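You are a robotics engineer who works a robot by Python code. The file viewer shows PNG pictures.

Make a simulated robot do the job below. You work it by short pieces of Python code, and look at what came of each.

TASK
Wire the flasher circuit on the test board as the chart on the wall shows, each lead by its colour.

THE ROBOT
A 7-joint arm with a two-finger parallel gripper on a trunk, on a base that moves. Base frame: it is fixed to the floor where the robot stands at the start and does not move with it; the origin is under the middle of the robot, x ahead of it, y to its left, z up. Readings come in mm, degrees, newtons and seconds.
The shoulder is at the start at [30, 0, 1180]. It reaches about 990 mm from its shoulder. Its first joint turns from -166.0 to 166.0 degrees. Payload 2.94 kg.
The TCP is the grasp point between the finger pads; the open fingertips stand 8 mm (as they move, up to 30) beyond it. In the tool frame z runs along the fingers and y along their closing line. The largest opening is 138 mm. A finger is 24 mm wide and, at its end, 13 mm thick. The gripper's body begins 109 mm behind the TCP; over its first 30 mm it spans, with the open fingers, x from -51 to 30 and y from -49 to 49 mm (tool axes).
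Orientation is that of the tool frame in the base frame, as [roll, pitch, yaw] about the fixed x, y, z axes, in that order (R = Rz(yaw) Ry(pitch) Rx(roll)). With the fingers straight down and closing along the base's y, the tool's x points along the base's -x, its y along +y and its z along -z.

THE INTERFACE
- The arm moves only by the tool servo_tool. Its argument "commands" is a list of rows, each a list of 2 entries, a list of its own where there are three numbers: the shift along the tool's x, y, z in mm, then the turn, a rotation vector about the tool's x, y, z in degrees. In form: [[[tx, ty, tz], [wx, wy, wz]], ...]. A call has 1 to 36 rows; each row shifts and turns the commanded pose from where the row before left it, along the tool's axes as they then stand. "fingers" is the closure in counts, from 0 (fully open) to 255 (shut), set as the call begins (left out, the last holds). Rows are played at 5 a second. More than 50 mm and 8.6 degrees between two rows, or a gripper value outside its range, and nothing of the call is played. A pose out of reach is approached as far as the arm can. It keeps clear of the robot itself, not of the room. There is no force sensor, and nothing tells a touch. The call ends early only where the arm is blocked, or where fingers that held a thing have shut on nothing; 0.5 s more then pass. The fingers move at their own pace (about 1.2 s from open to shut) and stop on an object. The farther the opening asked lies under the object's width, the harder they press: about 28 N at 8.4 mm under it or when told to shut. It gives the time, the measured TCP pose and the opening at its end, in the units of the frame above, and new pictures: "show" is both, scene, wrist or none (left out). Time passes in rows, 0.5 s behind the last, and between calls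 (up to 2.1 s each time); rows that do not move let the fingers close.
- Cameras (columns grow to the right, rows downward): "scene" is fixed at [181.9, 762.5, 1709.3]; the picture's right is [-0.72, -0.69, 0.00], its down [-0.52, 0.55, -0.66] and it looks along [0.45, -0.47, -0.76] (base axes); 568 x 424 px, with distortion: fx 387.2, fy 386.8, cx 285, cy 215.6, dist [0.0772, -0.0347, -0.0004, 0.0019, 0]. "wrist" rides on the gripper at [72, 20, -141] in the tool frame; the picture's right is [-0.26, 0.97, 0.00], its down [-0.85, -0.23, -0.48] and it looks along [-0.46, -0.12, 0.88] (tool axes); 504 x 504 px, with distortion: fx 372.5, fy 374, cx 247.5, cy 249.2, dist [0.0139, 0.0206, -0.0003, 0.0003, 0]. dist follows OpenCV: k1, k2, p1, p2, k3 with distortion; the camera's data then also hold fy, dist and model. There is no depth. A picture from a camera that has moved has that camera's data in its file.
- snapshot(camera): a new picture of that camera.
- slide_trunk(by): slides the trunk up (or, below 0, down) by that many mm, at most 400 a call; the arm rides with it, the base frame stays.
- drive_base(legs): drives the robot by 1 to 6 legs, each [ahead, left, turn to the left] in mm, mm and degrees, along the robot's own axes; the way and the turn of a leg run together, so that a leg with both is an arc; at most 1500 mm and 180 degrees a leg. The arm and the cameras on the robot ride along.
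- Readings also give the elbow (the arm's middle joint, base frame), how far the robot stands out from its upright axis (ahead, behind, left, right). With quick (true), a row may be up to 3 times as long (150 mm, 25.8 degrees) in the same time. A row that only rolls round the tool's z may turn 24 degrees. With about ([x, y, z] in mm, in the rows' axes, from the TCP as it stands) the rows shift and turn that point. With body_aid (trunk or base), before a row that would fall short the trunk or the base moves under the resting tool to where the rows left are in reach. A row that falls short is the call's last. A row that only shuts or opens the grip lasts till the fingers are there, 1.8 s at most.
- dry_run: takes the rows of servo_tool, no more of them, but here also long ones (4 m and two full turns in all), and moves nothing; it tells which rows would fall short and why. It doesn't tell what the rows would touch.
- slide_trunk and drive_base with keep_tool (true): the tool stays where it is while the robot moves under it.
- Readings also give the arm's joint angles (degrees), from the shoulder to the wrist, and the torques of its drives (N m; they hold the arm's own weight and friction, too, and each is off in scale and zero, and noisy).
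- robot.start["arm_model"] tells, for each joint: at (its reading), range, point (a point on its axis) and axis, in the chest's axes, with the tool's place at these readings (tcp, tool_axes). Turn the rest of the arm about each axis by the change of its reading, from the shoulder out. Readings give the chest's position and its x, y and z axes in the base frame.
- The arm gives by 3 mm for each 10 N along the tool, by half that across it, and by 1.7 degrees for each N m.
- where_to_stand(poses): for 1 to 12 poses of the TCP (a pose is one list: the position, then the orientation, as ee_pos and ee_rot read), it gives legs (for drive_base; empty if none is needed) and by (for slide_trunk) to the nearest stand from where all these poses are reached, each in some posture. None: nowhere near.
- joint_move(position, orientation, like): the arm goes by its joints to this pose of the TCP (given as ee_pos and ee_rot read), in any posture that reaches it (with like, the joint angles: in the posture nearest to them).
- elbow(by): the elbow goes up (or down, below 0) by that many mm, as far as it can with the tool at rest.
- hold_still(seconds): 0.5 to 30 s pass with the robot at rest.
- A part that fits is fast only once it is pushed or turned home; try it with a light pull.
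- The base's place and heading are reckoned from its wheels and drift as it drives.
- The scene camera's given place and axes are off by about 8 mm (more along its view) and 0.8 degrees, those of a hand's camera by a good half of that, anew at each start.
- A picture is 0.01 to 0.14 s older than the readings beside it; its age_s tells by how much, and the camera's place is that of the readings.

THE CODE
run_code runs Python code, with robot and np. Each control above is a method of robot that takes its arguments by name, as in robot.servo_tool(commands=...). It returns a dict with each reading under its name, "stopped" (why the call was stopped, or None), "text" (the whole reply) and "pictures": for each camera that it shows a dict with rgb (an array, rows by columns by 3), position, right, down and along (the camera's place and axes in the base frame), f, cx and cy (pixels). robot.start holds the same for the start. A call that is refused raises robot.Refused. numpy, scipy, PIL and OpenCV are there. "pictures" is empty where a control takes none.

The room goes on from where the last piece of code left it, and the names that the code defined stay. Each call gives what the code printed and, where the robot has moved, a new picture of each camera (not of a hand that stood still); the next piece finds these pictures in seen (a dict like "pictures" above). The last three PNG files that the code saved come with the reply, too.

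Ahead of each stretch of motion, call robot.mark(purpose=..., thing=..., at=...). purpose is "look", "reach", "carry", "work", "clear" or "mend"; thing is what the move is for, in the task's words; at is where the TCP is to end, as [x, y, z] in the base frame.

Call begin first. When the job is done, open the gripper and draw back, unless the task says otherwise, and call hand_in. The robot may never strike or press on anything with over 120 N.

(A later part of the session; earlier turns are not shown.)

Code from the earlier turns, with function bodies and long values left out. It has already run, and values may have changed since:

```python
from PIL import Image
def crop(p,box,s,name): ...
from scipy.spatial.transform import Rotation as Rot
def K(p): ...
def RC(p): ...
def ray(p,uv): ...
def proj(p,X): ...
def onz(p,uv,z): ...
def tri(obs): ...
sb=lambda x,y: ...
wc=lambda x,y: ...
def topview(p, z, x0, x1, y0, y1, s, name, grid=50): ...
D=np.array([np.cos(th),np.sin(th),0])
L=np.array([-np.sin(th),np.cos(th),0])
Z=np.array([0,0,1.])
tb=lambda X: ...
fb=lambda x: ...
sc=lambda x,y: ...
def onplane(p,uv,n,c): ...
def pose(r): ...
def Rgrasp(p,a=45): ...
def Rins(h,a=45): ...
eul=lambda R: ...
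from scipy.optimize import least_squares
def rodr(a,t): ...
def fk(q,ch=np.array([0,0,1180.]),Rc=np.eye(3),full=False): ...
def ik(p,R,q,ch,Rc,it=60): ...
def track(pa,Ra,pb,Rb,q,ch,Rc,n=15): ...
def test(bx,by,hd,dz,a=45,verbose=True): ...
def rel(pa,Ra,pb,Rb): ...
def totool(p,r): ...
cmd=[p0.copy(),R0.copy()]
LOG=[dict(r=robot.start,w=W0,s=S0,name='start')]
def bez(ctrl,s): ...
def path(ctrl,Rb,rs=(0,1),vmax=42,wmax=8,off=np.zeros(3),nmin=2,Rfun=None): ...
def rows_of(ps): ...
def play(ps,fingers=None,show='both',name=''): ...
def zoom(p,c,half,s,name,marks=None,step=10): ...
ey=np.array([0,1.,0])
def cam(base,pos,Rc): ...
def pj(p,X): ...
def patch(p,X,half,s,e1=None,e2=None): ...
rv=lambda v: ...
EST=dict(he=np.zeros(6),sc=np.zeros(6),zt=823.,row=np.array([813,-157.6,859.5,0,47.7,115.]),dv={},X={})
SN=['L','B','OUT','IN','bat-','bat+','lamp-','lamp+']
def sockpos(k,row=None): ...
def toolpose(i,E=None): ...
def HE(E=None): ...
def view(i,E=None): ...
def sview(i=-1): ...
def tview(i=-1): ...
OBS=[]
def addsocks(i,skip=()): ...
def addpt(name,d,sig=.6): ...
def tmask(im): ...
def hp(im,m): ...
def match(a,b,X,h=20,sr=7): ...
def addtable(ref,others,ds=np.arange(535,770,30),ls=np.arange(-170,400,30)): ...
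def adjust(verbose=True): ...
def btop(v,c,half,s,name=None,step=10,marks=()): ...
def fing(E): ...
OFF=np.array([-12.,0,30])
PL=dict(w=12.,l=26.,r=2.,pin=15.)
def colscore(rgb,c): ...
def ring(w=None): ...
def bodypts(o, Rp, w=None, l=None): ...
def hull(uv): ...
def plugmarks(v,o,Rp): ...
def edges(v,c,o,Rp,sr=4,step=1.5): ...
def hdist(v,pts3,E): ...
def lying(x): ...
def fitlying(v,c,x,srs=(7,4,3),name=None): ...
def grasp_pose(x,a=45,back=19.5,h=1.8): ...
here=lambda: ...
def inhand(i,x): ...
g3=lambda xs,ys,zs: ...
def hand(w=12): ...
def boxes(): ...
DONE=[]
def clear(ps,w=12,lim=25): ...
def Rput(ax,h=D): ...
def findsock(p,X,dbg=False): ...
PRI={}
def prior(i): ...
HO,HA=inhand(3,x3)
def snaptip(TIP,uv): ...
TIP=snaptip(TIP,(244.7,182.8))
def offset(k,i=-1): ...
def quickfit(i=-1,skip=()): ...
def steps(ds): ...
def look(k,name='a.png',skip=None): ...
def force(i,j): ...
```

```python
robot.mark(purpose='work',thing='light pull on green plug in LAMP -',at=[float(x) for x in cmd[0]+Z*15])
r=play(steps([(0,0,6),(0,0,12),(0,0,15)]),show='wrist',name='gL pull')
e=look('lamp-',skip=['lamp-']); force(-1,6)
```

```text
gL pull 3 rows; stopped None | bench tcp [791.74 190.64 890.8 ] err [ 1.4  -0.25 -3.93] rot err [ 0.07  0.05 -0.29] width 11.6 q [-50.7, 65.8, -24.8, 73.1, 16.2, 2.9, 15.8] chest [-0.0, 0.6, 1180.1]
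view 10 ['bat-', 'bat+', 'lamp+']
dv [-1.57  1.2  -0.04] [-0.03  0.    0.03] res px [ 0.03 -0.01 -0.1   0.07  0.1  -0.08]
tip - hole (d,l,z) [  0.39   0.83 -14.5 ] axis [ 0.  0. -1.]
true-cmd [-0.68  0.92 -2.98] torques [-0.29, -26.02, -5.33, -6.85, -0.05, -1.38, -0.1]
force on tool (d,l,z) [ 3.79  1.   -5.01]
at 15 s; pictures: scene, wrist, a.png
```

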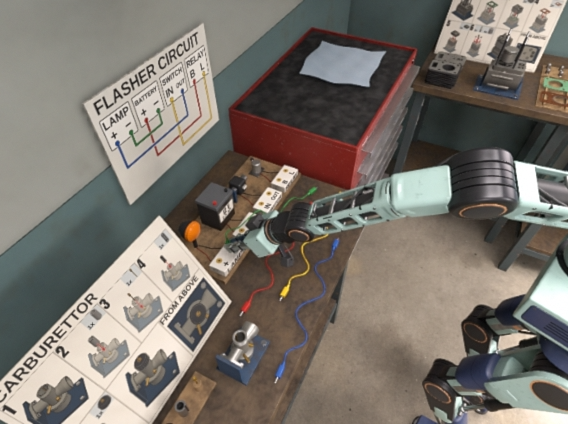

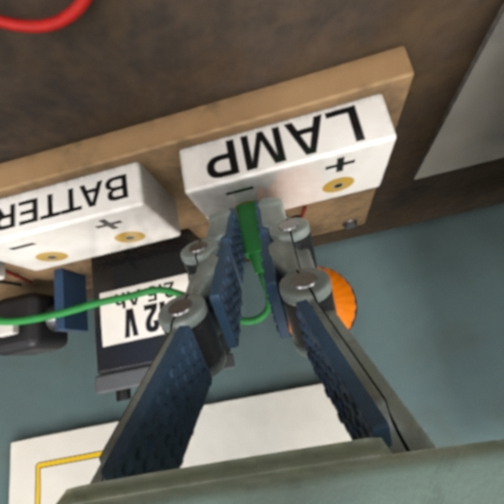

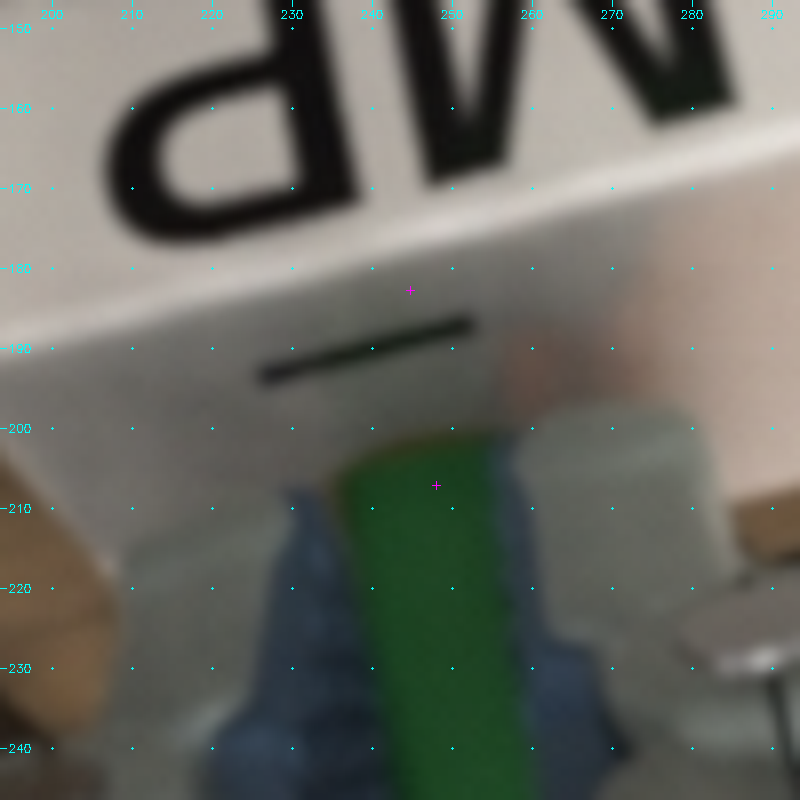

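```python
def snow():
    v=view('S'); v['rgb']=np.mean([robot.snapshot(camera='scene')['pictures']['scene']['rgb'] for _ in range(1)],0).astype('u1'); return v
vs=view('S'); vs['rgb']=seen['scene']['rgb']
btop(vs,[700,0,EST['zt']+6],230,2,'a.png',step=20)
zoom(vs,(280,220),80,6,'b.png')
```

```text
at 15 s; pictures: a.png, b.png
```

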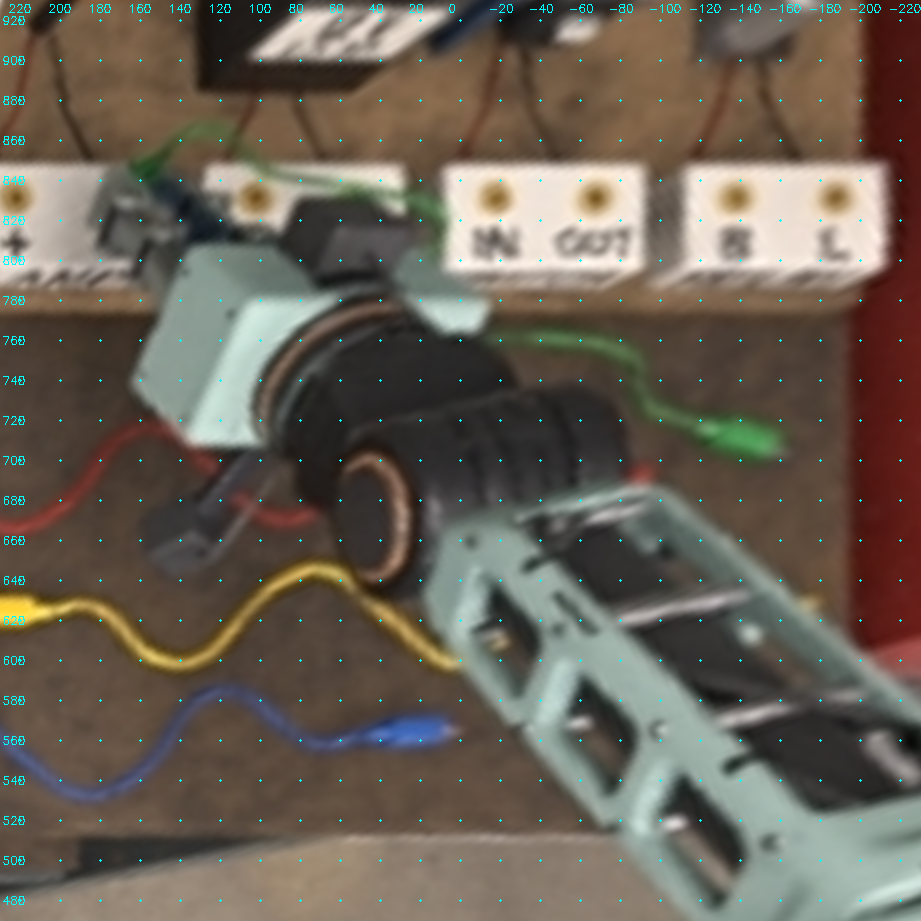

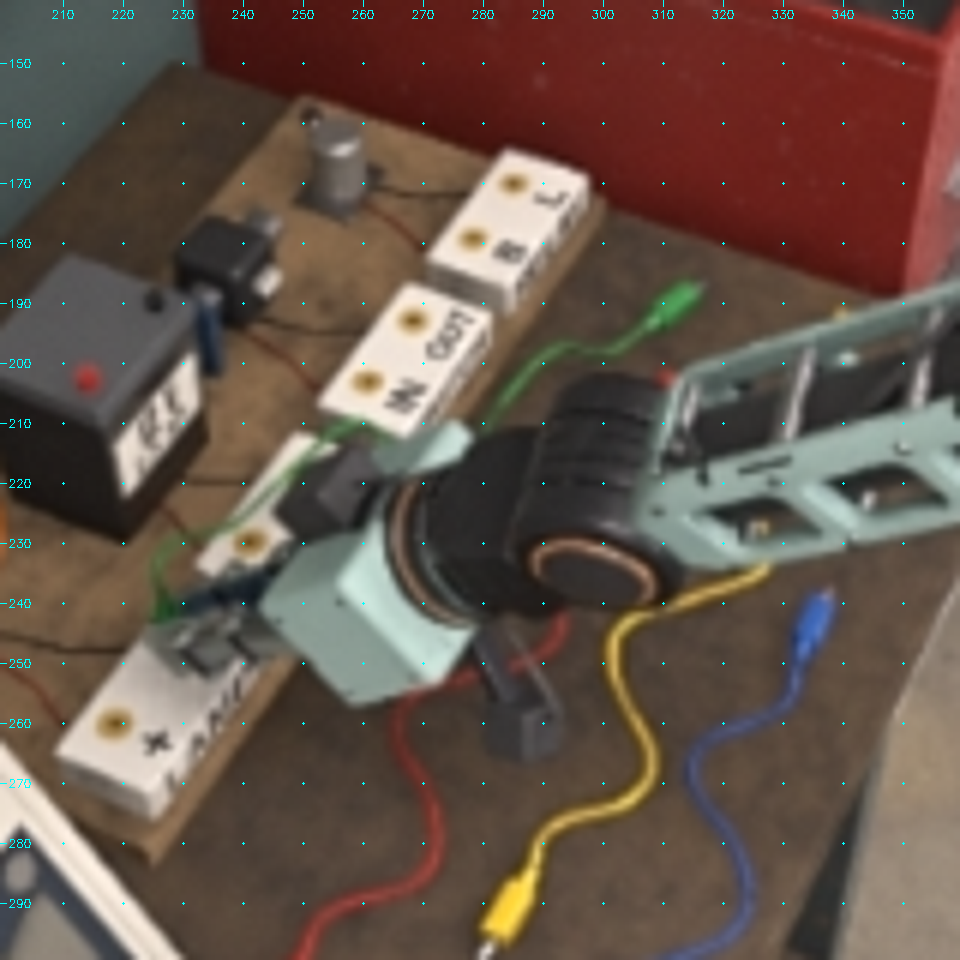

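```python
def scene_now():
    v=view('S'); v['rgb']=seen['scene']['rgb']; return v
xs=fitlying(scene_now(),'g',[707,-158,-107],srs=(2.5,2,2))
xs=np.array([707,-158,-107.])
def plan_next(x,mid=None,up=25,a=45):
    pg,Rg=grasp_pose(x,a); c0=cmd[0]+cmd[1]@OFF; c1=pg+Rg@OFF+Z*up-lying(x)[1][:,0]*6
    ctrl=[c0-cmd[1][:,2]*150]+([fb(m) for m in mid] if mid else [])+[c1+Z*90-lying(x)[1][:,0]*30,c1]
    return path(ctrl,Rg,rs=(.1,.97),off=OFF,vmax=38),pg
ps,pg=plan_next(xs); DONE.append('lamp-')
clear(ps,32,30); print(robot.dry_run(commands=rows_of(ps))['text'])
for p,R in ps: print(tb(p+R@OFF),tb(R[:,2]))
```

```text
g [ 707.66 -153.15 -106.5     0.18] n 13 mad 0.11
near: {('tips', 'blocks'): (11.4, 0.5), ('tips', 'plug lamp-'): (6.4, 1.0), ('fing', 'plug lamp-'): (25.6, 0.5), ('fing', 'blocks'): (20.4, 17.0), ('tips', 'bench'): (26.8, 17.0)} of 17
would fall short: row 14, 15, 16, 17 (row 14: the arm is stretched; short by 21.0 mm and 7.0 degrees; no clear posture reaches the last pose from here; it does with the base 100.0 mm ahead and 0.0 to the left and the trunk moved by -150.0; it does with the tool turned by [0.0, -21.0, 21.0] degrees about the base axes; with body_aid the robot looks for a place from which the rows are in reach)
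[807.29 189.36 894.48] [ 0.71 -0.   -0.71]
[786.18 178.7  914.02] [ 0.68 -0.   -0.73]
[772.97 165.03 924.96] [ 0.61 -0.01 -0.79]
[761.69 147.25 933.02] [ 0.54 -0.02 -0.84]
[752.16 126.06 938.34] [ 0.46 -0.05 -0.89]
[744.22 102.19 941.07] [ 0.38 -0.08 -0.92]
[737.71  76.34 941.37] [ 0.31 -0.12 -0.94]
[732.45  49.22 939.38] [ 0.23 -0.17 -0.96]
[728.28  21.54 935.25] [ 0.15 -0.22 -0.96]
[725.04  -5.98 929.14] [ 0.08 -0.28 -0.96]
[722.55 -32.64 921.18] [ 0.02 -0.34 -0.94]
[720.64 -57.73 911.54] [-0.04 -0.4  -0.92]
[719.16 -80.53 900.37] [-0.1  -0.47 -0.88]
[ 717.93 -100.33  887.8 ] [-0.14 -0.53 -0.84]
[ 716.78 -116.43  874.  ] [-0.18 -0.6  -0.78]
[ 715.55 -128.11  859.11] [-0.2  -0.66 -0.72]
[ 714.46 -133.61  847.11] [-0.21 -0.68 -0.71]
at 15 s; pictures: scene, wrist
```

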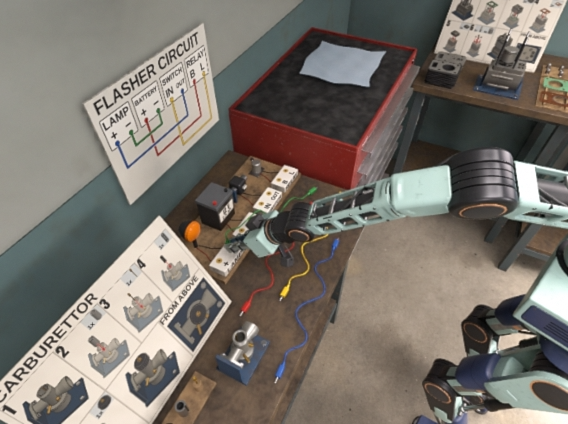

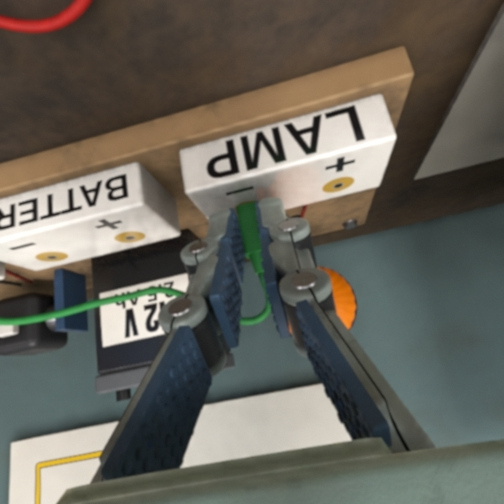

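```python
def turned(x,hd,back=16):
    c=np.array(x[:2])-back*np.array([np.cos(np.radians(x[2])),np.sin(np.radians(x[2]))]); return np.r_[c+back*np.array([np.cos(np.radians(hd)),np.sin(np.radians(hd))]),hd]
xs=np.array([707.5,-155,-107.])
for hd in(-99,-97,-95,-93):
    ps,pg=plan_next(turned(xs,hd)); print(hd,robot.dry_run(commands=rows_of(ps+[(pg,ps[-1][1])]))['text'][:120], ik(pg,ps[-1][1],[-28,86,-22,34,-24,70,-71],np.array([0,0,1180.]),np.eye(3)))
```

```text
-99 would fall short: row 15, 16, 17 (row 15: the arm is stretched; short by 6.0 mm and 2.0 degrees; no clear posture reache (array([-25.48,  94.24, -20.91,  14.  , -21.49,  85.21, -69.23]), np.float64(16.89699448562468))
-97 would fall short: row 16, 17 (row 16: the arm is stretched; short by 9.0 mm and 4.0 degrees; the last pose is in reach w (array([-25.62,  94.36, -21.11,  14.  , -21.89,  84.24, -70.46]), np.float64(11.191675289888481))
-95 would fall short: row 17 (row 17: the arm is stretched; short by 6.0 mm and 1.0 degrees; the last pose is in reach with  (array([-25.9 ,  94.09, -21.28,  14.82, -22.29,  82.88, -71.53]), np.float64(5.307258647085609))
-93 every row is in reach (array([-26.7 ,  92.47, -21.36,  18.62, -22.86,  80.  , -71.99]), np.float64(0.016600550140317184))
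at 15 s; pictures: scene, wrist
```

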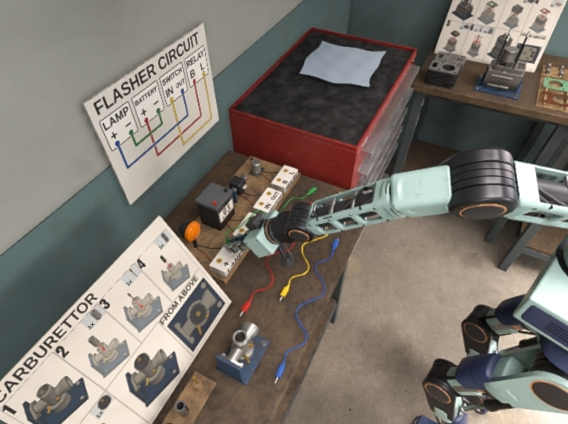

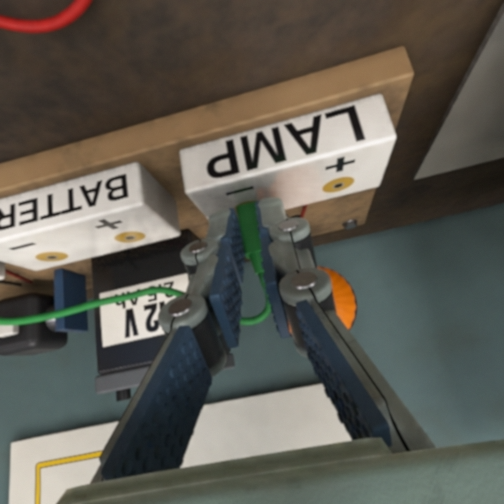

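```python
pg,Rg=grasp_pose(xs); c0=cmd[0]+cmd[1]@OFF; c1=pg+Rg@OFF+Z*55-lying(xs)[1][:,0]*12-np.array([100,0,0])
ps=path([c0-cmd[1][:,2]*150,c1+Z*70+L*60,c1],Rg,rs=(.1,.97),off=OFF,vmax=38)
clear(ps,32,30); print(robot.dry_run(commands=rows_of(ps))['text'])
robot.mark(purpose='clear',thing='green plug in LAMP -',at=[float(x) for x in ps[2][0]])
r=play(steps([(0,0,-2)]),fingers=195,show=None,name='open')
robot.mark(purpose='reach',thing='green lead, other plug',at=[float(x) for x in pg])
r=play(ps,name='to gR')
```

```text
near: {('tips', 'blocks'): (11.3, 0.5), ('tips', 'plug lamp-'): (6.8, 1.0), ('fing', 'plug lamp-'): (25.6, 0.5)} of 17
every row is in reach
open 1 rows; stopped None | bench tcp [789.37 189.37 892.1 ] err [-0.97 -1.51 -0.63] rot err [ 0.07  0.05 -0.29] width 32.6 q [-50.6, 65.7, -24.7, 73.1, 16.1, 3.0, 15.8] chest [-0.4, 0.2, 1180.5]
to gR 17 rows; stopped None | bench tcp [621.25 -84.91 906.9 ] err [-3.53 -1.38  0.09] rot err [ 0.02  0.07 -0.13] width 32.6 q [-34.2, 71.6, -17.4, 53.9, -23.7, 78.1, -54.8] chest [-0.4, 0.3, 1180.4]
at 19 s; pictures: scene, wrist
```

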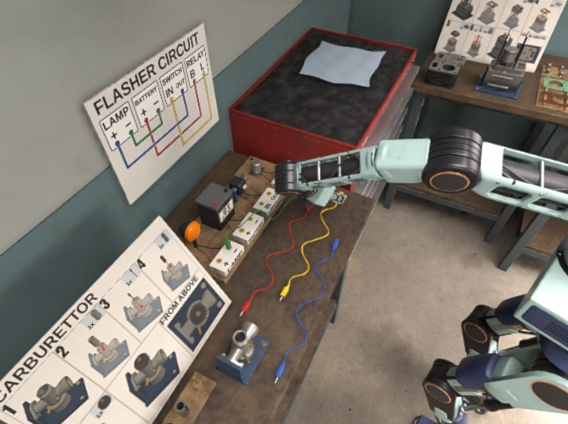

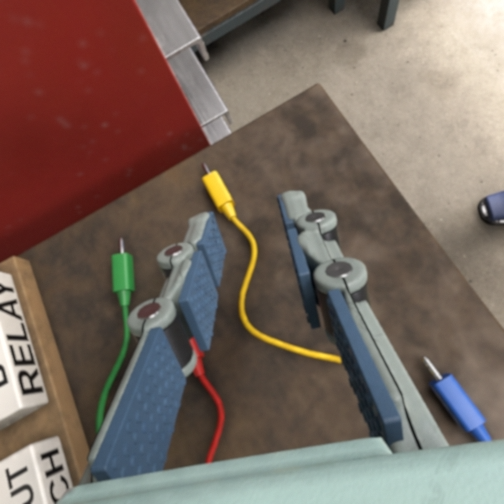

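```python
i=len(LOG)-1; print(i)
addtable(i,[0,'S'],ls=np.arange(-175,60,25),ds=np.arange(535,770,25)); adjust()
v=view(i); xs=fitlying(v,'g',xs); xyR=fitlying(v,'y',[622,-172,-90]); xbR=fitlying(v,'b',[565,10,-90])
for zz in(0,100,200): print('base part',onz(v,(478,208),zz),tb(onz(v,(478,208),zz)))
zoom(scene_now(),(260,225),60,8,'a.png')
```

```text
12
table matches 12 {0: 28, 'S': 20}
 view 0 n 46 rms/sig 0.46 [ 0.13 -0.58 -0.34 -0.05 -0.05 -0.04]
 view 1 n 57 rms/sig 0.38 [ 0.39 -0.31 -0.06  0.01 -0.   -0.05]
 view 2 n 36 rms/sig 0.3 [ 0.73  0.32 -0.23 -0.    0.02 -0.05]
 view 3 n 1 rms/sig 0.16 [-0.02  0.1   0.06 -0.    0.04 -0.07]
 view 5 n 4 rms/sig 0.22 [ 0.39 -0.35 -0.61 -0.02 -0.01  0.01]
 view 6 n 4 rms/sig 0.24 [ 0.21 -0.44  0.24 -0.03 -0.01  0.01]
 view 7 n 3 rms/sig 0.12 [-0.43 -0.46 -0.68 -0.01  0.02 -0.01]
 view 8 n 3 rms/sig 0.24 [-0.49 -0.14  1.08 -0.05 -0.02 -0.  ]
 view 9 n 3 rms/sig 0.29 [-0.29  0.93  0.67 -0.04 -0.02  0.05]
 view 10 n 3 rms/sig 0.21 [-0.71  0.39 -0.47 -0.01  0.01  0.02]
 view S n 108 rms/sig 0.36 
he [ 5.88 -0.27 -4.47  0.19 -0.34 -0.22] +- [0.33 0.23 0.36 0.06 0.09 0.05] sc [-6.23  4.64 15.05  0.27  0.08  0.08]
zt 820.46 0.47 row [ 814.69 -156.56  859.93    0.1    48.04  115.96] [0.54 0.58 0.38 0.07 0.1  0.19]
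g [ 706.2  -154.55 -109.32    0.45] n 65 mad 0.06
y [ 623.31 -173.5   -90.79   -0.1 ] n 60 mad 0.14
b [564.58  11.55 -87.29   1.5 ] n 94 mad 0.01
base part [  88.93 -142.36    0.  ] [  43.53 -162.11    0.  ]
base part [ 136.88 -114.99  100.  ] [  97.39 -149.92  100.  ]
base part [184.84 -87.62 200.  ] [ 151.24 -137.73  200.  ]
at 19 s; pictures: a.png
```

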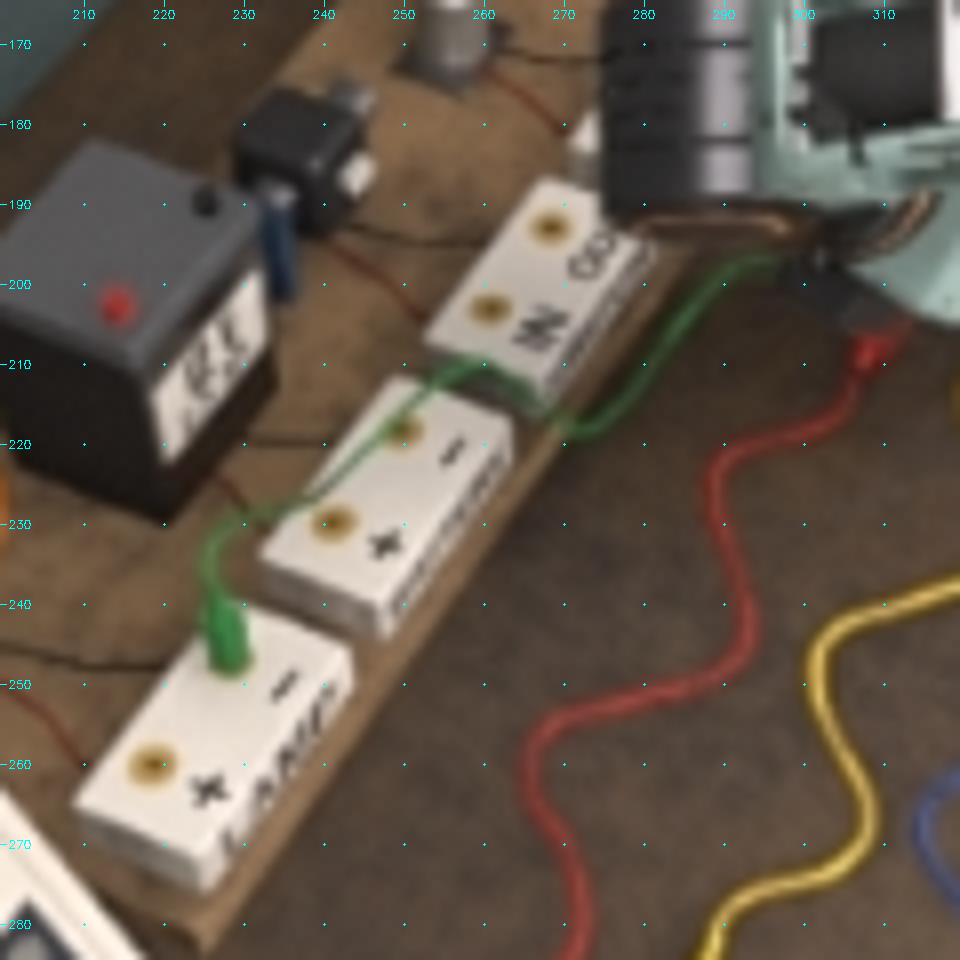

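```python
r=robot.drive_base(legs=[[100,0,0]]); print(r['text'])
w=robot.snapshot(camera='wrist'); print(w['text'])
```

```text
time_s: 20.8
ee_pos: [719.2, 101.4, 906.6]
ee_rot: [180.0, -44.9, -90.2]
width: 32.6
joint angles: [-34.2, 71.5, -17.4, 54.0, -23.7, 78.0, -54.7]
joint torques: [-1.26, -23.03, -4.06, -5.52, -0.98, 0.64, 0.01]
elbow: [428.1, 191.0, 1260.6]
trunk travel left (down, up): [-400.0, 53.0]
robot x, y, heading: [102.9, -1.8, -0.2]
stands out: [669.0, 283.0, 353.0, 283.0]
chest position: [100.5, 1.5, 1179.4]
chest axes: [[1.0, -0.0011, -0.0002], [0.0011, 1.0, 0.0], [0.0002, 0.0, 1.0]]
taken
at 21 s; pictures: scene, wrist
```

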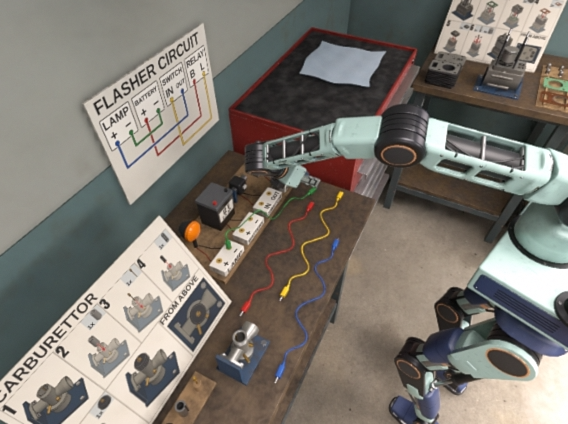

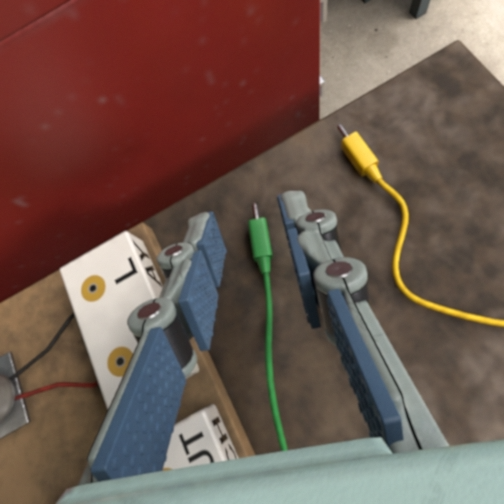

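```python
LOG.append(dict(r=r,w=w['pictures']['wrist'],s=r['pictures'].get('scene'),name='driven')); ID=len(LOG)-1
G=[np.zeros(3),0.]; GC=fb([750,50,860])
def gfix(p,R): Rz=rv([0,0,G[1]]); return GC+Rz@(p-GC)+G[0],Rz@R
def prior(i):
    if i not in PRI:
        e=LOG[i]; p,R=pose(e['r']); pf,Rf=fk(e['r']['joint angles'],e['r']['chest position'],np.array(e['r']['chest axes']).T)
        PRI[i]=((p+pf)/2,Rot.from_matrix([R,Rf]).mean().as_matrix())
    return gfix(*PRI[i]) if i>=ID else PRI[i]
PRI.clear()
def locate(i,refs,loose=1,skip=()):
    """pose of one view from sockets and bench texture, the map held fixed"""
    i=i%len(LOG); addsocks(i,list(DONE)+list(skip)); ob=[o for o in OBS if o[0]==i and o[1] in SN]
    X=[sockpos(o[1]) for o in ob]; U=[o[2] for o in ob]; sg=[.2]*len(ob); v=view(i)
    for j in refs:
        vr=view(j)
        for d in np.arange(535,770,25):
            for l in np.arange(-175,480,25):
                Q=fb([d,l,EST['zt']]); u=pj(v,Q)[0]; u2=pj(vr,Q)[0]
                if min(*u,*u2)<0 or max(*u,*u2)>500: continue
                m=match(vr,v,Q)
                if m: X.append(Q);U.append(pj(v,m[0])[0]);sg.append(.8 if j in('S',0) else .5)
    X,U,sg=np.array(X),np.array(U),np.array(sg)
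    def f(x):
        EST['dv'][i]=x; return np.r_[((pj(view(i),X)-U)/sg[:,None]).ravel(),x/[.6*loose,.6*loose,.6,.1,.1,.1*loose]]
    s=least_squares(f,np.zeros(6),loss='soft_l1',f_scale=1.5); EST['dv'][i]=s.x; print('n',len(X),'dv',tb(s.x[:3]),s.x[3:],'rms',np.sqrt((s.fun**2).mean()).round(2))
locate(ID,[12,0],loose=10); locate(ID,[12,0],loose=10)
pt,Rt=toolpose(ID); G[1]=EST['dv'][ID][5]; G[0]=(pt-prior(ID)[0])*[1,1,0]; print(G); EST['dv'][ID]=np.zeros(6); locate(ID,[12,0])
pa,Ra=toolpose(12); pb,Rb=toolpose(ID); dth=Rot.from_matrix(Rb@Ra.T).as_rotvec(degrees=True); print(pb-pa,dth)
cmd[0]=cmd[0]+(pb-pa)*[1,1,0]; cmd[1]=rv([0,0,dth[2]])@cmd[1]
def play(ps,fingers=None,show='wrist',name=''):
    kw={} if fingers is None else dict(fingers=int(fingers))
    if show: kw['show']=show
    r=robot.servo_tool(commands=rows_of(ps),**kw)
    cmd[0],cmd[1]=ps[-1][0].copy(),ps[-1][1].copy()
    LOG.append(dict(r=r,w=r['pictures'].get('wrist'),s=r['pictures'].get('scene'),name=name,cmd=here()))
    p,R=prior(len(LOG)-1)
    print('#',len(LOG)-1,name,len(ps),'rows; stopped',r['stopped'],'| tcp',tb(p),'err',tb(p-cmd[0]),'rot err',tb(Rot.from_matrix(R@cmd[1].T).as_rotvec(degrees=True)),'width',r['width'],'q',r['joint angles'])
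    assert r['stopped'] is None,r['text']
    return r
xs=fitlying(view(ID),'g',xs); pg,Rg=grasp_pose(xs)
ps=path([pg+Z*30,pg+Z*10],Rg,vmax=18); clear(ps+[(pg,Rg)],32,30); print(robot.dry_run(commands=rows_of(ps+[(pg,Rg)]))['text'])
```

```text
view 13 ['L', 'B']
n 28 dv [0.1  0.25 0.61] [ 0.   -0.02  0.1 ] rms 0.72
view 13 ['L', 'B']
n 28 dv [0.08 0.24 0.61] [ 0.01 -0.02  0.1 ] rms 0.74
[array([-0.28,  0.23,  0.  ]), np.float64(0.09962980290021044)]
view 13 ['L', 'B']
n 28 dv [-0.01 -0.01  0.63] [ 0.01 -0.02  0.  ] rms 0.73
[100.54   0.71  -0.17] [ 0.08 -0.13  0.01]
g [ 706.55 -154.44 -109.45    0.29] n 62 mad 0.05
near: {('fing', 'blocks'): (12.7, 5.0), ('tips', 'bench'): (1.8, 5.0), ('tips', 'blocks'): (27.4, 3.0), ('fing', 'bench'): (27.3, 5.0)} of 5
every row is in reach
at 21 s; pictures: scene, wrist
```

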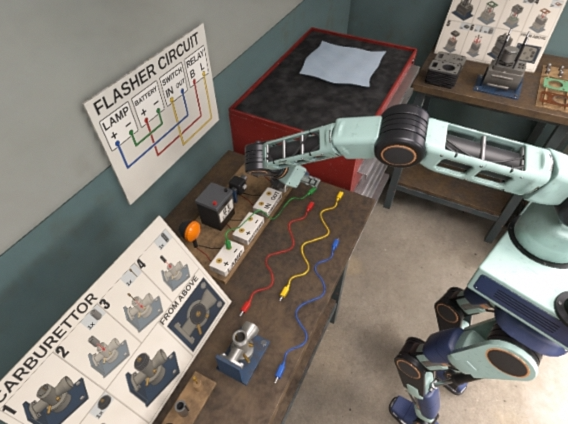

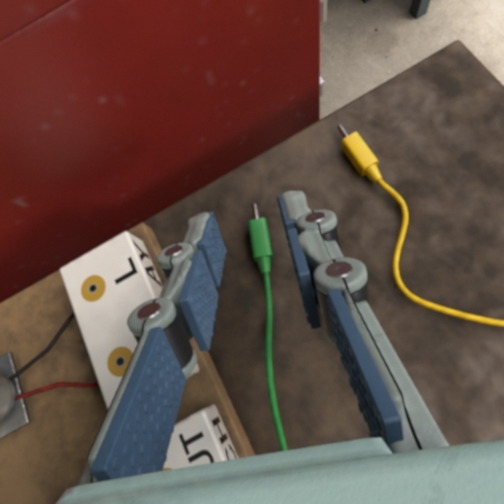

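```python
robot.mark(purpose='reach',thing='green lead, other plug',at=[float(x) for x in pg])
ps=path([pg+Z*30,pg+Z*8],Rg,vmax=18)+[(pg+Z*5,Rg)]
r=play(ps,name='gR down')
locate(-1,[ID,12]); xs=fitlying(view(-1),'g',xs,name='a.png'); pg,Rg=grasp_pose(xs); p,R=toolpose(-1); print('to go',tb(pg+Rg@OFF-p-R@OFF),'true-cmd',tb(p-cmd[0]))
```

```text
# 14 gR down 5 rows; stopped None | tcp [ 714.43 -123.22  855.38] err [-2.85  0.83 -1.58] rot err [ 0.01  0.04 -0.15] width 32.6 q [-32.3, 78.0, -16.9, 49.3, -22.7, 77.7, -52.3]
view 14 ['L', 'B']
n 27 dv [-0.54 -0.32  0.56] [-0.02 -0.06 -0.05] rms 0.78
g [ 706.52 -154.46 -109.39    0.48] n 78 mad 0.23
to go [ 3.37 -0.53 -3.99] true-cmd [-3.38  0.52 -1.02]
at 22 s; pictures: scene, wrist, a.png
```

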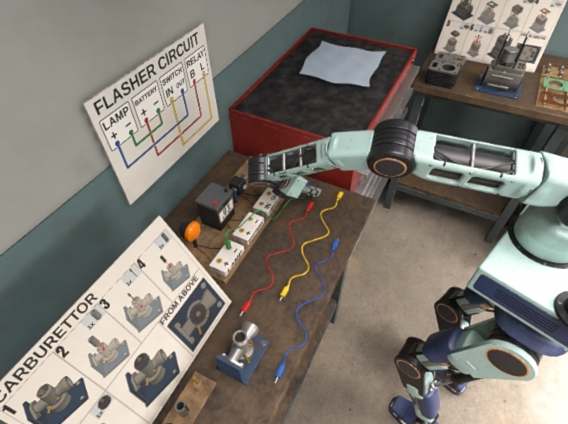

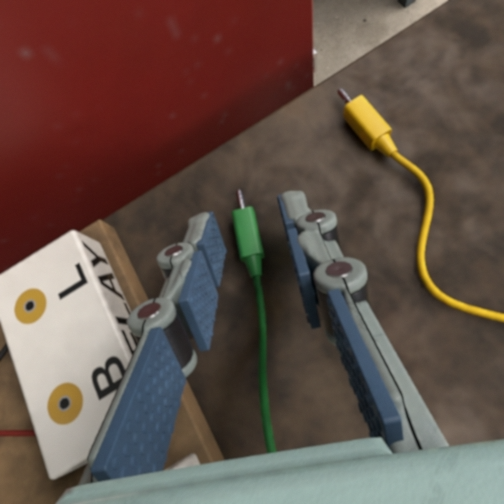

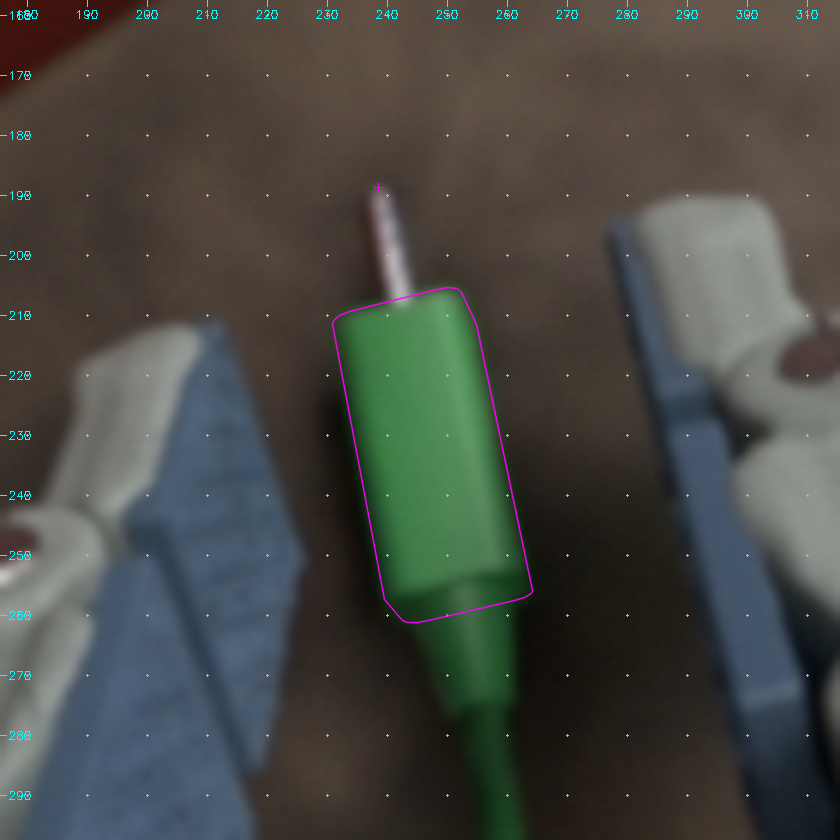

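```python
togo=tb(pg+Rg@OFF-p-R@OFF)
r=play(steps([togo*.6,togo]),name='gR down2'); ig=len(LOG)-1
r=play([here()],fingers=255,name='gR shut')
def held(ig,c,x,refs):
    global HO,HA,TIP
    locate(ig,refs); x=fitlying(view(ig),c,x); HO,HA=inhand(ig,x); TIP=HO+HA*PL['pin']; p,R=toolpose(ig)
    print('corner over bench',(p+R@OFF)[2]-EST['zt'],'tip',TIP,pj(tview(),TIP),'true-cmd',tb(p-LOG[ig]['cmd'][0]))
    zoom(tview(),(246,200),30,14,'a.png',step=5,marks=[pj(tview(),TIP)])
held(ig,'g',xs,[ID,14])
```

```text
# 15 gR down2 2 rows; stopped None | tcp [ 717.85 -125.    852.19] err [-2.8  -0.42 -0.78] rot err [ 0.02  0.05 -0.09] width 32.6 q [-31.8, 79.1, -16.9, 47.3, -22.7, 78.3, -52.8]
# 16 gR shut 1 rows; stopped None | tcp [ 717.82 -124.99  852.17] err [-2.83 -0.41 -0.8 ] rot err [ 0.02  0.05 -0.09] width 11.8 q [-31.8, 79.1, -16.9, 47.3, -22.7, 78.3, -52.8]
view 15 ['L', 'B']
n 33 dv [-0.16 -0.04  1.07] [-0.01 -0.03 -0.07] rms 0.61
g [ 706.49 -154.43 -109.57    0.51] n 80 mad 0.2
face in tool [ 3.28  0.68 41.19] axis [ 0.71 -0.    0.71]
corner over bench 3.106137791079391 tip [13.18  0.   51.09] [[243.66 185.24]] true-cmd [-2.96 -0.46  0.29]
at 24 s; pictures: scene, wrist, a.png
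```

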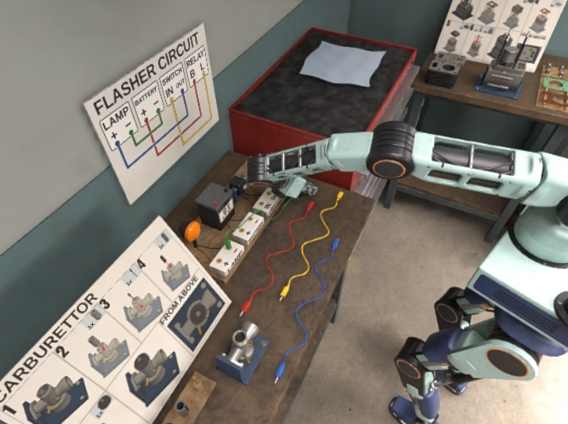

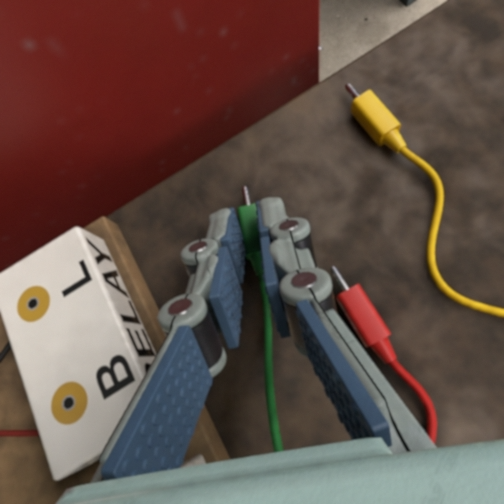

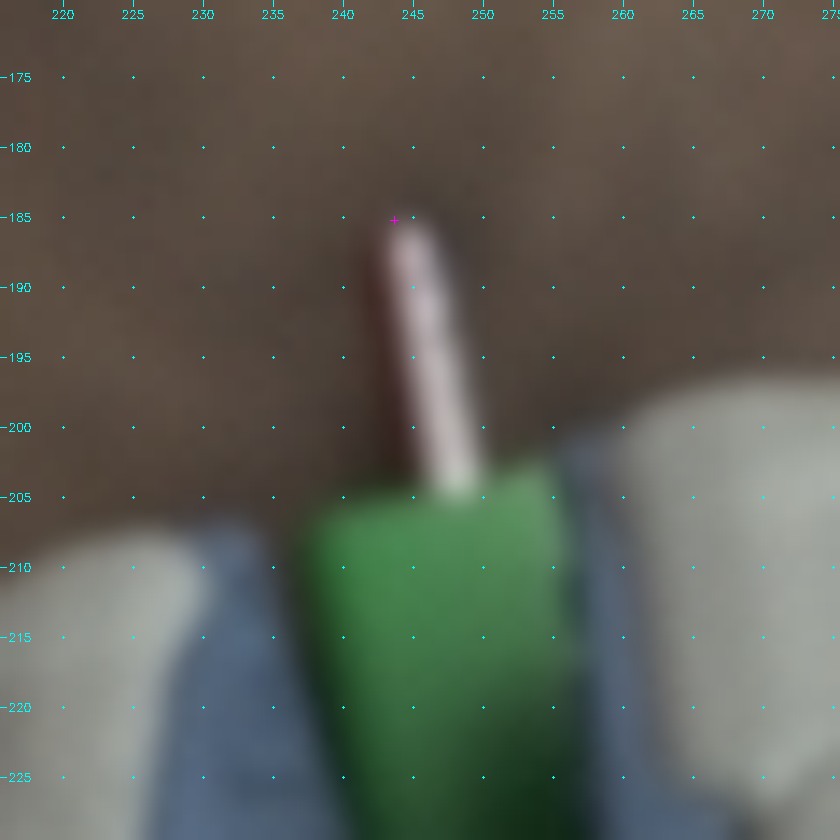

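```python
cmd[0]=cmd[0]+fb([-2.8,-.3,-.3])
TIP=snaptip(TIP,(244.7,184.6)); print(TIP)
Ri=Rput(HA); t0=cmd[0]+cmd[1]@TIP; s=sockpos('bat-')
ps=path([t0+Z*80-D*20,fb([620,-40,890]),fb([650,85,885]),s+Z*20-D*35],Ri,rs=(.06,.9),off=TIP,vmax=36)
clear(ps,lim=30); print(robot.dry_run(commands=rows_of(ps))['text'])
robot.mark(purpose='carry',thing='green plug to BATTERY -',at=[float(x) for x in s-Ri@TIP])
r=play(ps,name='gR to bat-'); e=look('bat-')
```

```text
[13.35  0.63 51.21]
near: {('tips', 'bench'): (10.7, 0.5), ('fing', 'blocks'): (25.7, 0.5)} of 17
every row is in reach
# 17 gR to bat- 17 rows; stopped None | tcp [753.88  74.76 926.62] err [0.56 0.02 1.05] rot err [ 0.19 -0.05 -0.07] width 11.5 q [-42.9, 43.8, -14.0, 111.8, 13.0, -18.2, 5.8]
view 17 ['OUT', 'IN', 'bat-', 'bat+']
dv [-0.52 -0.68  0.11] [-0.01  0.01 -0.06] res px [-0.14 -0.    0.11 -0.03 -0.04  0.06  0.02 -0.02]
tip - hole (d,l,z) [-34.93  -0.57  21.18] axis [ 0.  0. -1.]
true-cmd [ 0.07 -0.57  1.18] torques [-1.31, -18.29, -2.64, -4.85, 0.12, -1.44, -0.05]
at 28 s; pictures: scene, wrist, a.png
```

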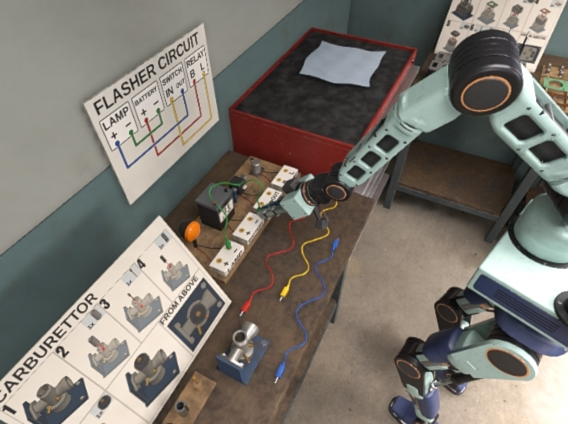

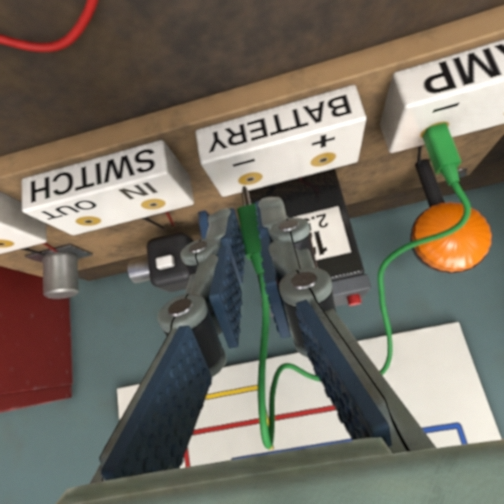

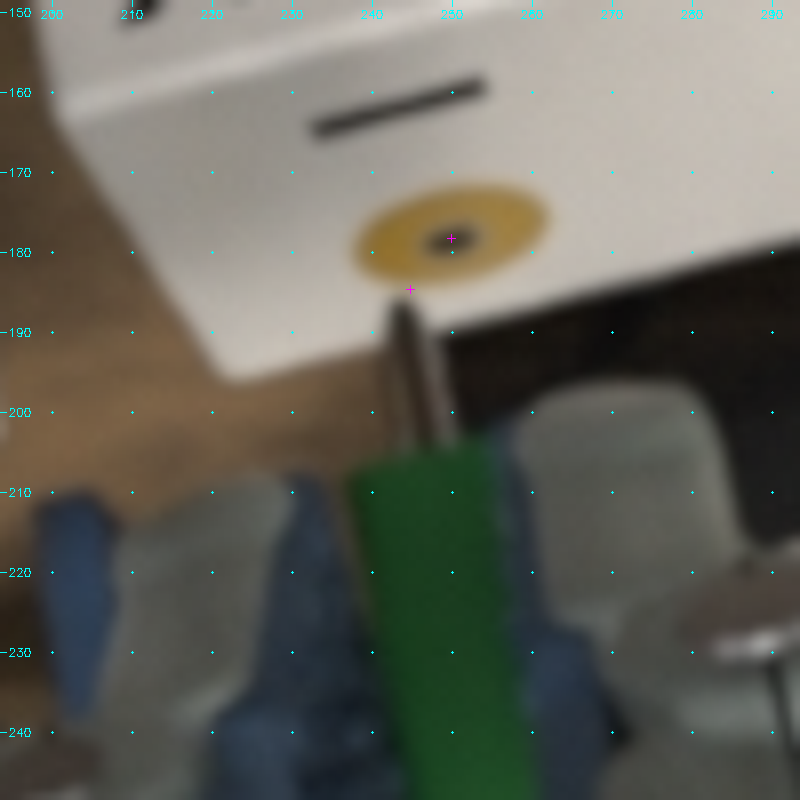

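```python
tg=s+Z*3-Ri@TIP+fb([0,.3,0])
r=play(path([tg+Z*14,tg+Z*3],Ri,vmax=16)+[(tg,Ri)],name='gR over bat-'); e=look('bat-'); iref=len(LOG)-1
def cmpgrip(ids,name='b.png'):
    ims=[]
    for i in ids:
        v=tview(i); v['rgb']=(255*(v['rgb']/255.)**.6).astype('u1'); Rp=np.array([HA,ey,np.cross(HA,ey)]).T
        ims.append(zoom(v,(250,230),55,5,None,marks=plugmarks(v,TIP-HA*14,Rp))[:,100:450])
    Image.fromarray(np.hstack(ims)).save(name)
cmpgrip([16,17,-1])
```

```text
# 18 gR over bat- 5 rows; stopped None | tcp [788.77  74.29 908.64] err [ 0.45 -0.75  0.07] rot err [ 0.21  0.09 -0.1 ] width 11.5 q [-40.6, 49.1, -13.1, 103.9, 12.4, -15.7, 5.9]
view 18 ['OUT', 'IN', 'bat-', 'bat+']
dv [-0.12  0.04 -0.1 ] [-0.02 -0.    0.01] res px [-0.08  0.03  0.2  -0.04 -0.19  0.06  0.07 -0.05]
tip - hole (d,l,z) [ 0.25 -0.29  2.93] axis [-0.  0. -1.]
true-cmd [ 0.25 -0.59 -0.07] torques [-0.29, -19.7, -2.59, -5.09, 0.02, -1.44, -0.02]
at 29 s; pictures: scene, wrist, a.png, b.png
```

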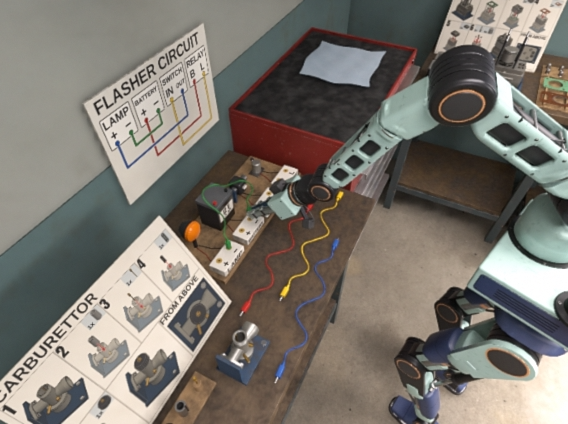

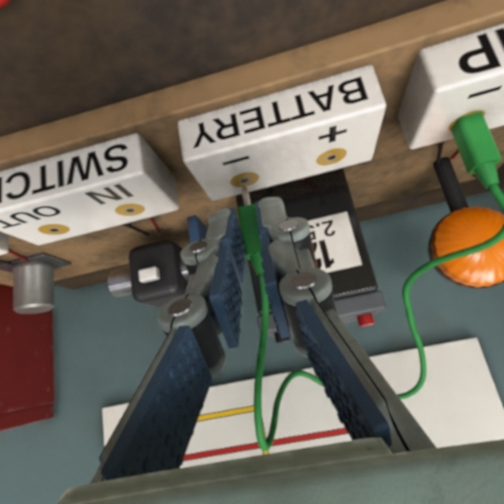

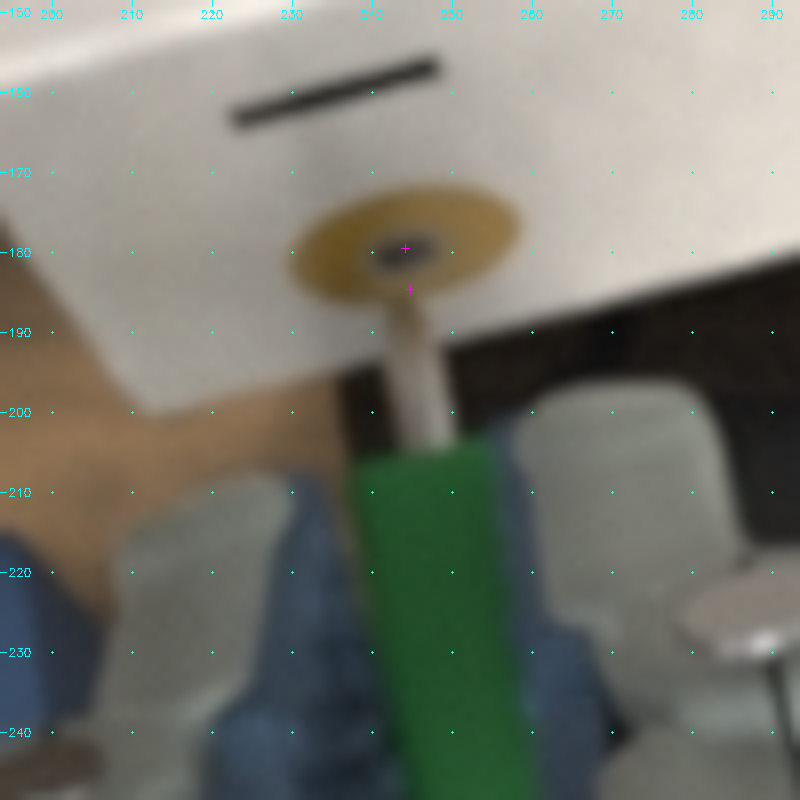

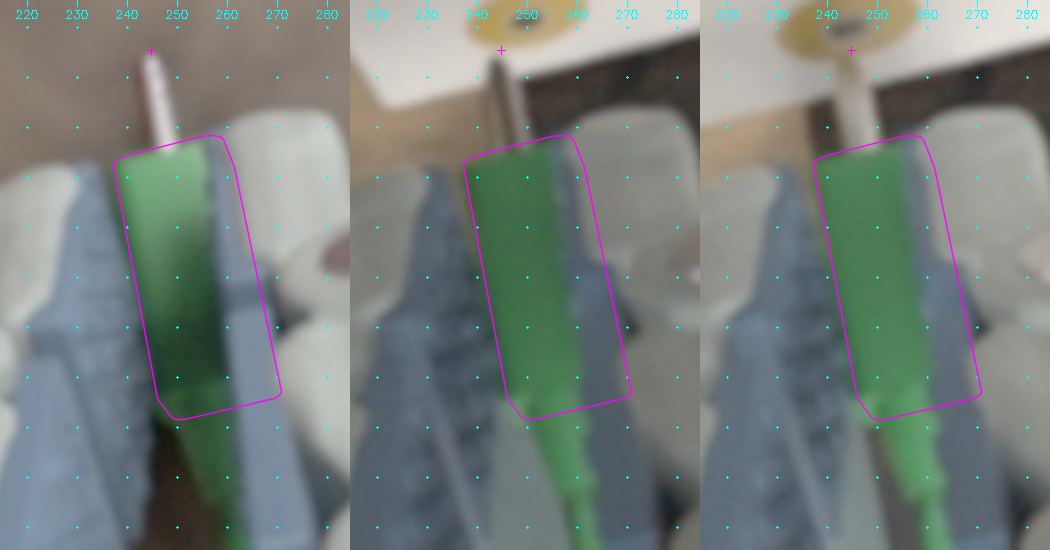

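```python
def cdepth(k): return -(cmd[0]+cmd[1]@TIP-sockpos(k))[2]
def insert(k,e,thing,deep=25):
    robot.mark(purpose='work',thing='press '+thing,at=[float(x) for x in sockpos(k)-Z*14.5-cmd[1]@TIP])
    h=6-cdepth(k)
    play(steps([(-e[0],-e[1],-1),(-e[0],-e[1],-h*.5),(-e[0],-e[1],-h)]),name='start in'); e=look(k,skip=[k]); force(-1,iref)
    if e[2]>-3.2: print('NOT ENTERED'); return e
    h=deep-cdepth(k)
    play(steps([(0,0,-h*f) for f in(.2,.42,.64,.84,1)]),name='press'); e=look(k,skip=[k]); force(-1,iref); return e
TIP=snaptip(TIP,(244.3,185.2)); e=offset('bat-')
e=insert('bat-',e,'green plug into BATTERY -')
```

```text
tip - hole (d,l,z) [ 0.34 -0.59  3.17] axis [-0.  0. -1.]
# 19 start in 3 rows; stopped None | tcp [788.53  76.29 900.97] err [0.55 0.67 1.64] rot err [ 0.21 -0.19 -0.18] width 11.5 q [-40.8, 50.1, -13.0, 103.8, 12.7, -16.8, 6.0]
view 19 ['OUT', 'IN', 'bat+']
dv [-0.62 -0.69  0.27] [-0.09 -0.02 -0.03] res px [-0.11  0.1   0.08 -0.04 -0.01 -0.03]
tip - hole (d,l,z) [-0.17  0.57 -4.  ] axis [ 0.  0. -1.]
true-cmd [ 0.08 -0.02  2.  ] torques [-0.37, -16.94, -1.97, -4.74, 0.01, -0.84, -0.01]
force on tool (d,l,z) [-2.97 -0.59  5.68]
# 20 press 5 rows; stopped None | tcp [789.64  74.62 890.45] err [ 1.66 -1.   10.12] rot err [ 0.29 -1.31 -0.11] width 11.5 q [-40.3, 51.9, -12.4, 103.6, 12.5, -19.5, 6.3]
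view 20 ['OUT', 'IN', 'bat+']
dv [-1.41  0.81  0.23] [-0.06 -0.01 -0.03] res px [-0.15  0.1   0.13 -0.05  0.04 -0.05]
tip - hole (d,l,z) [  1.03   0.51 -14.02] axis [ 0.02  0.   -1.  ]
true-cmd [ 1.28 -0.08 10.98] torques [-0.77, -10.17, -1.38, -0.4, 0.09, 1.56, 0.05]
force on tool (d,l,z) [-1.42  0.19 14.53]
at 31 s; pictures: scene, wrist, a.png
```

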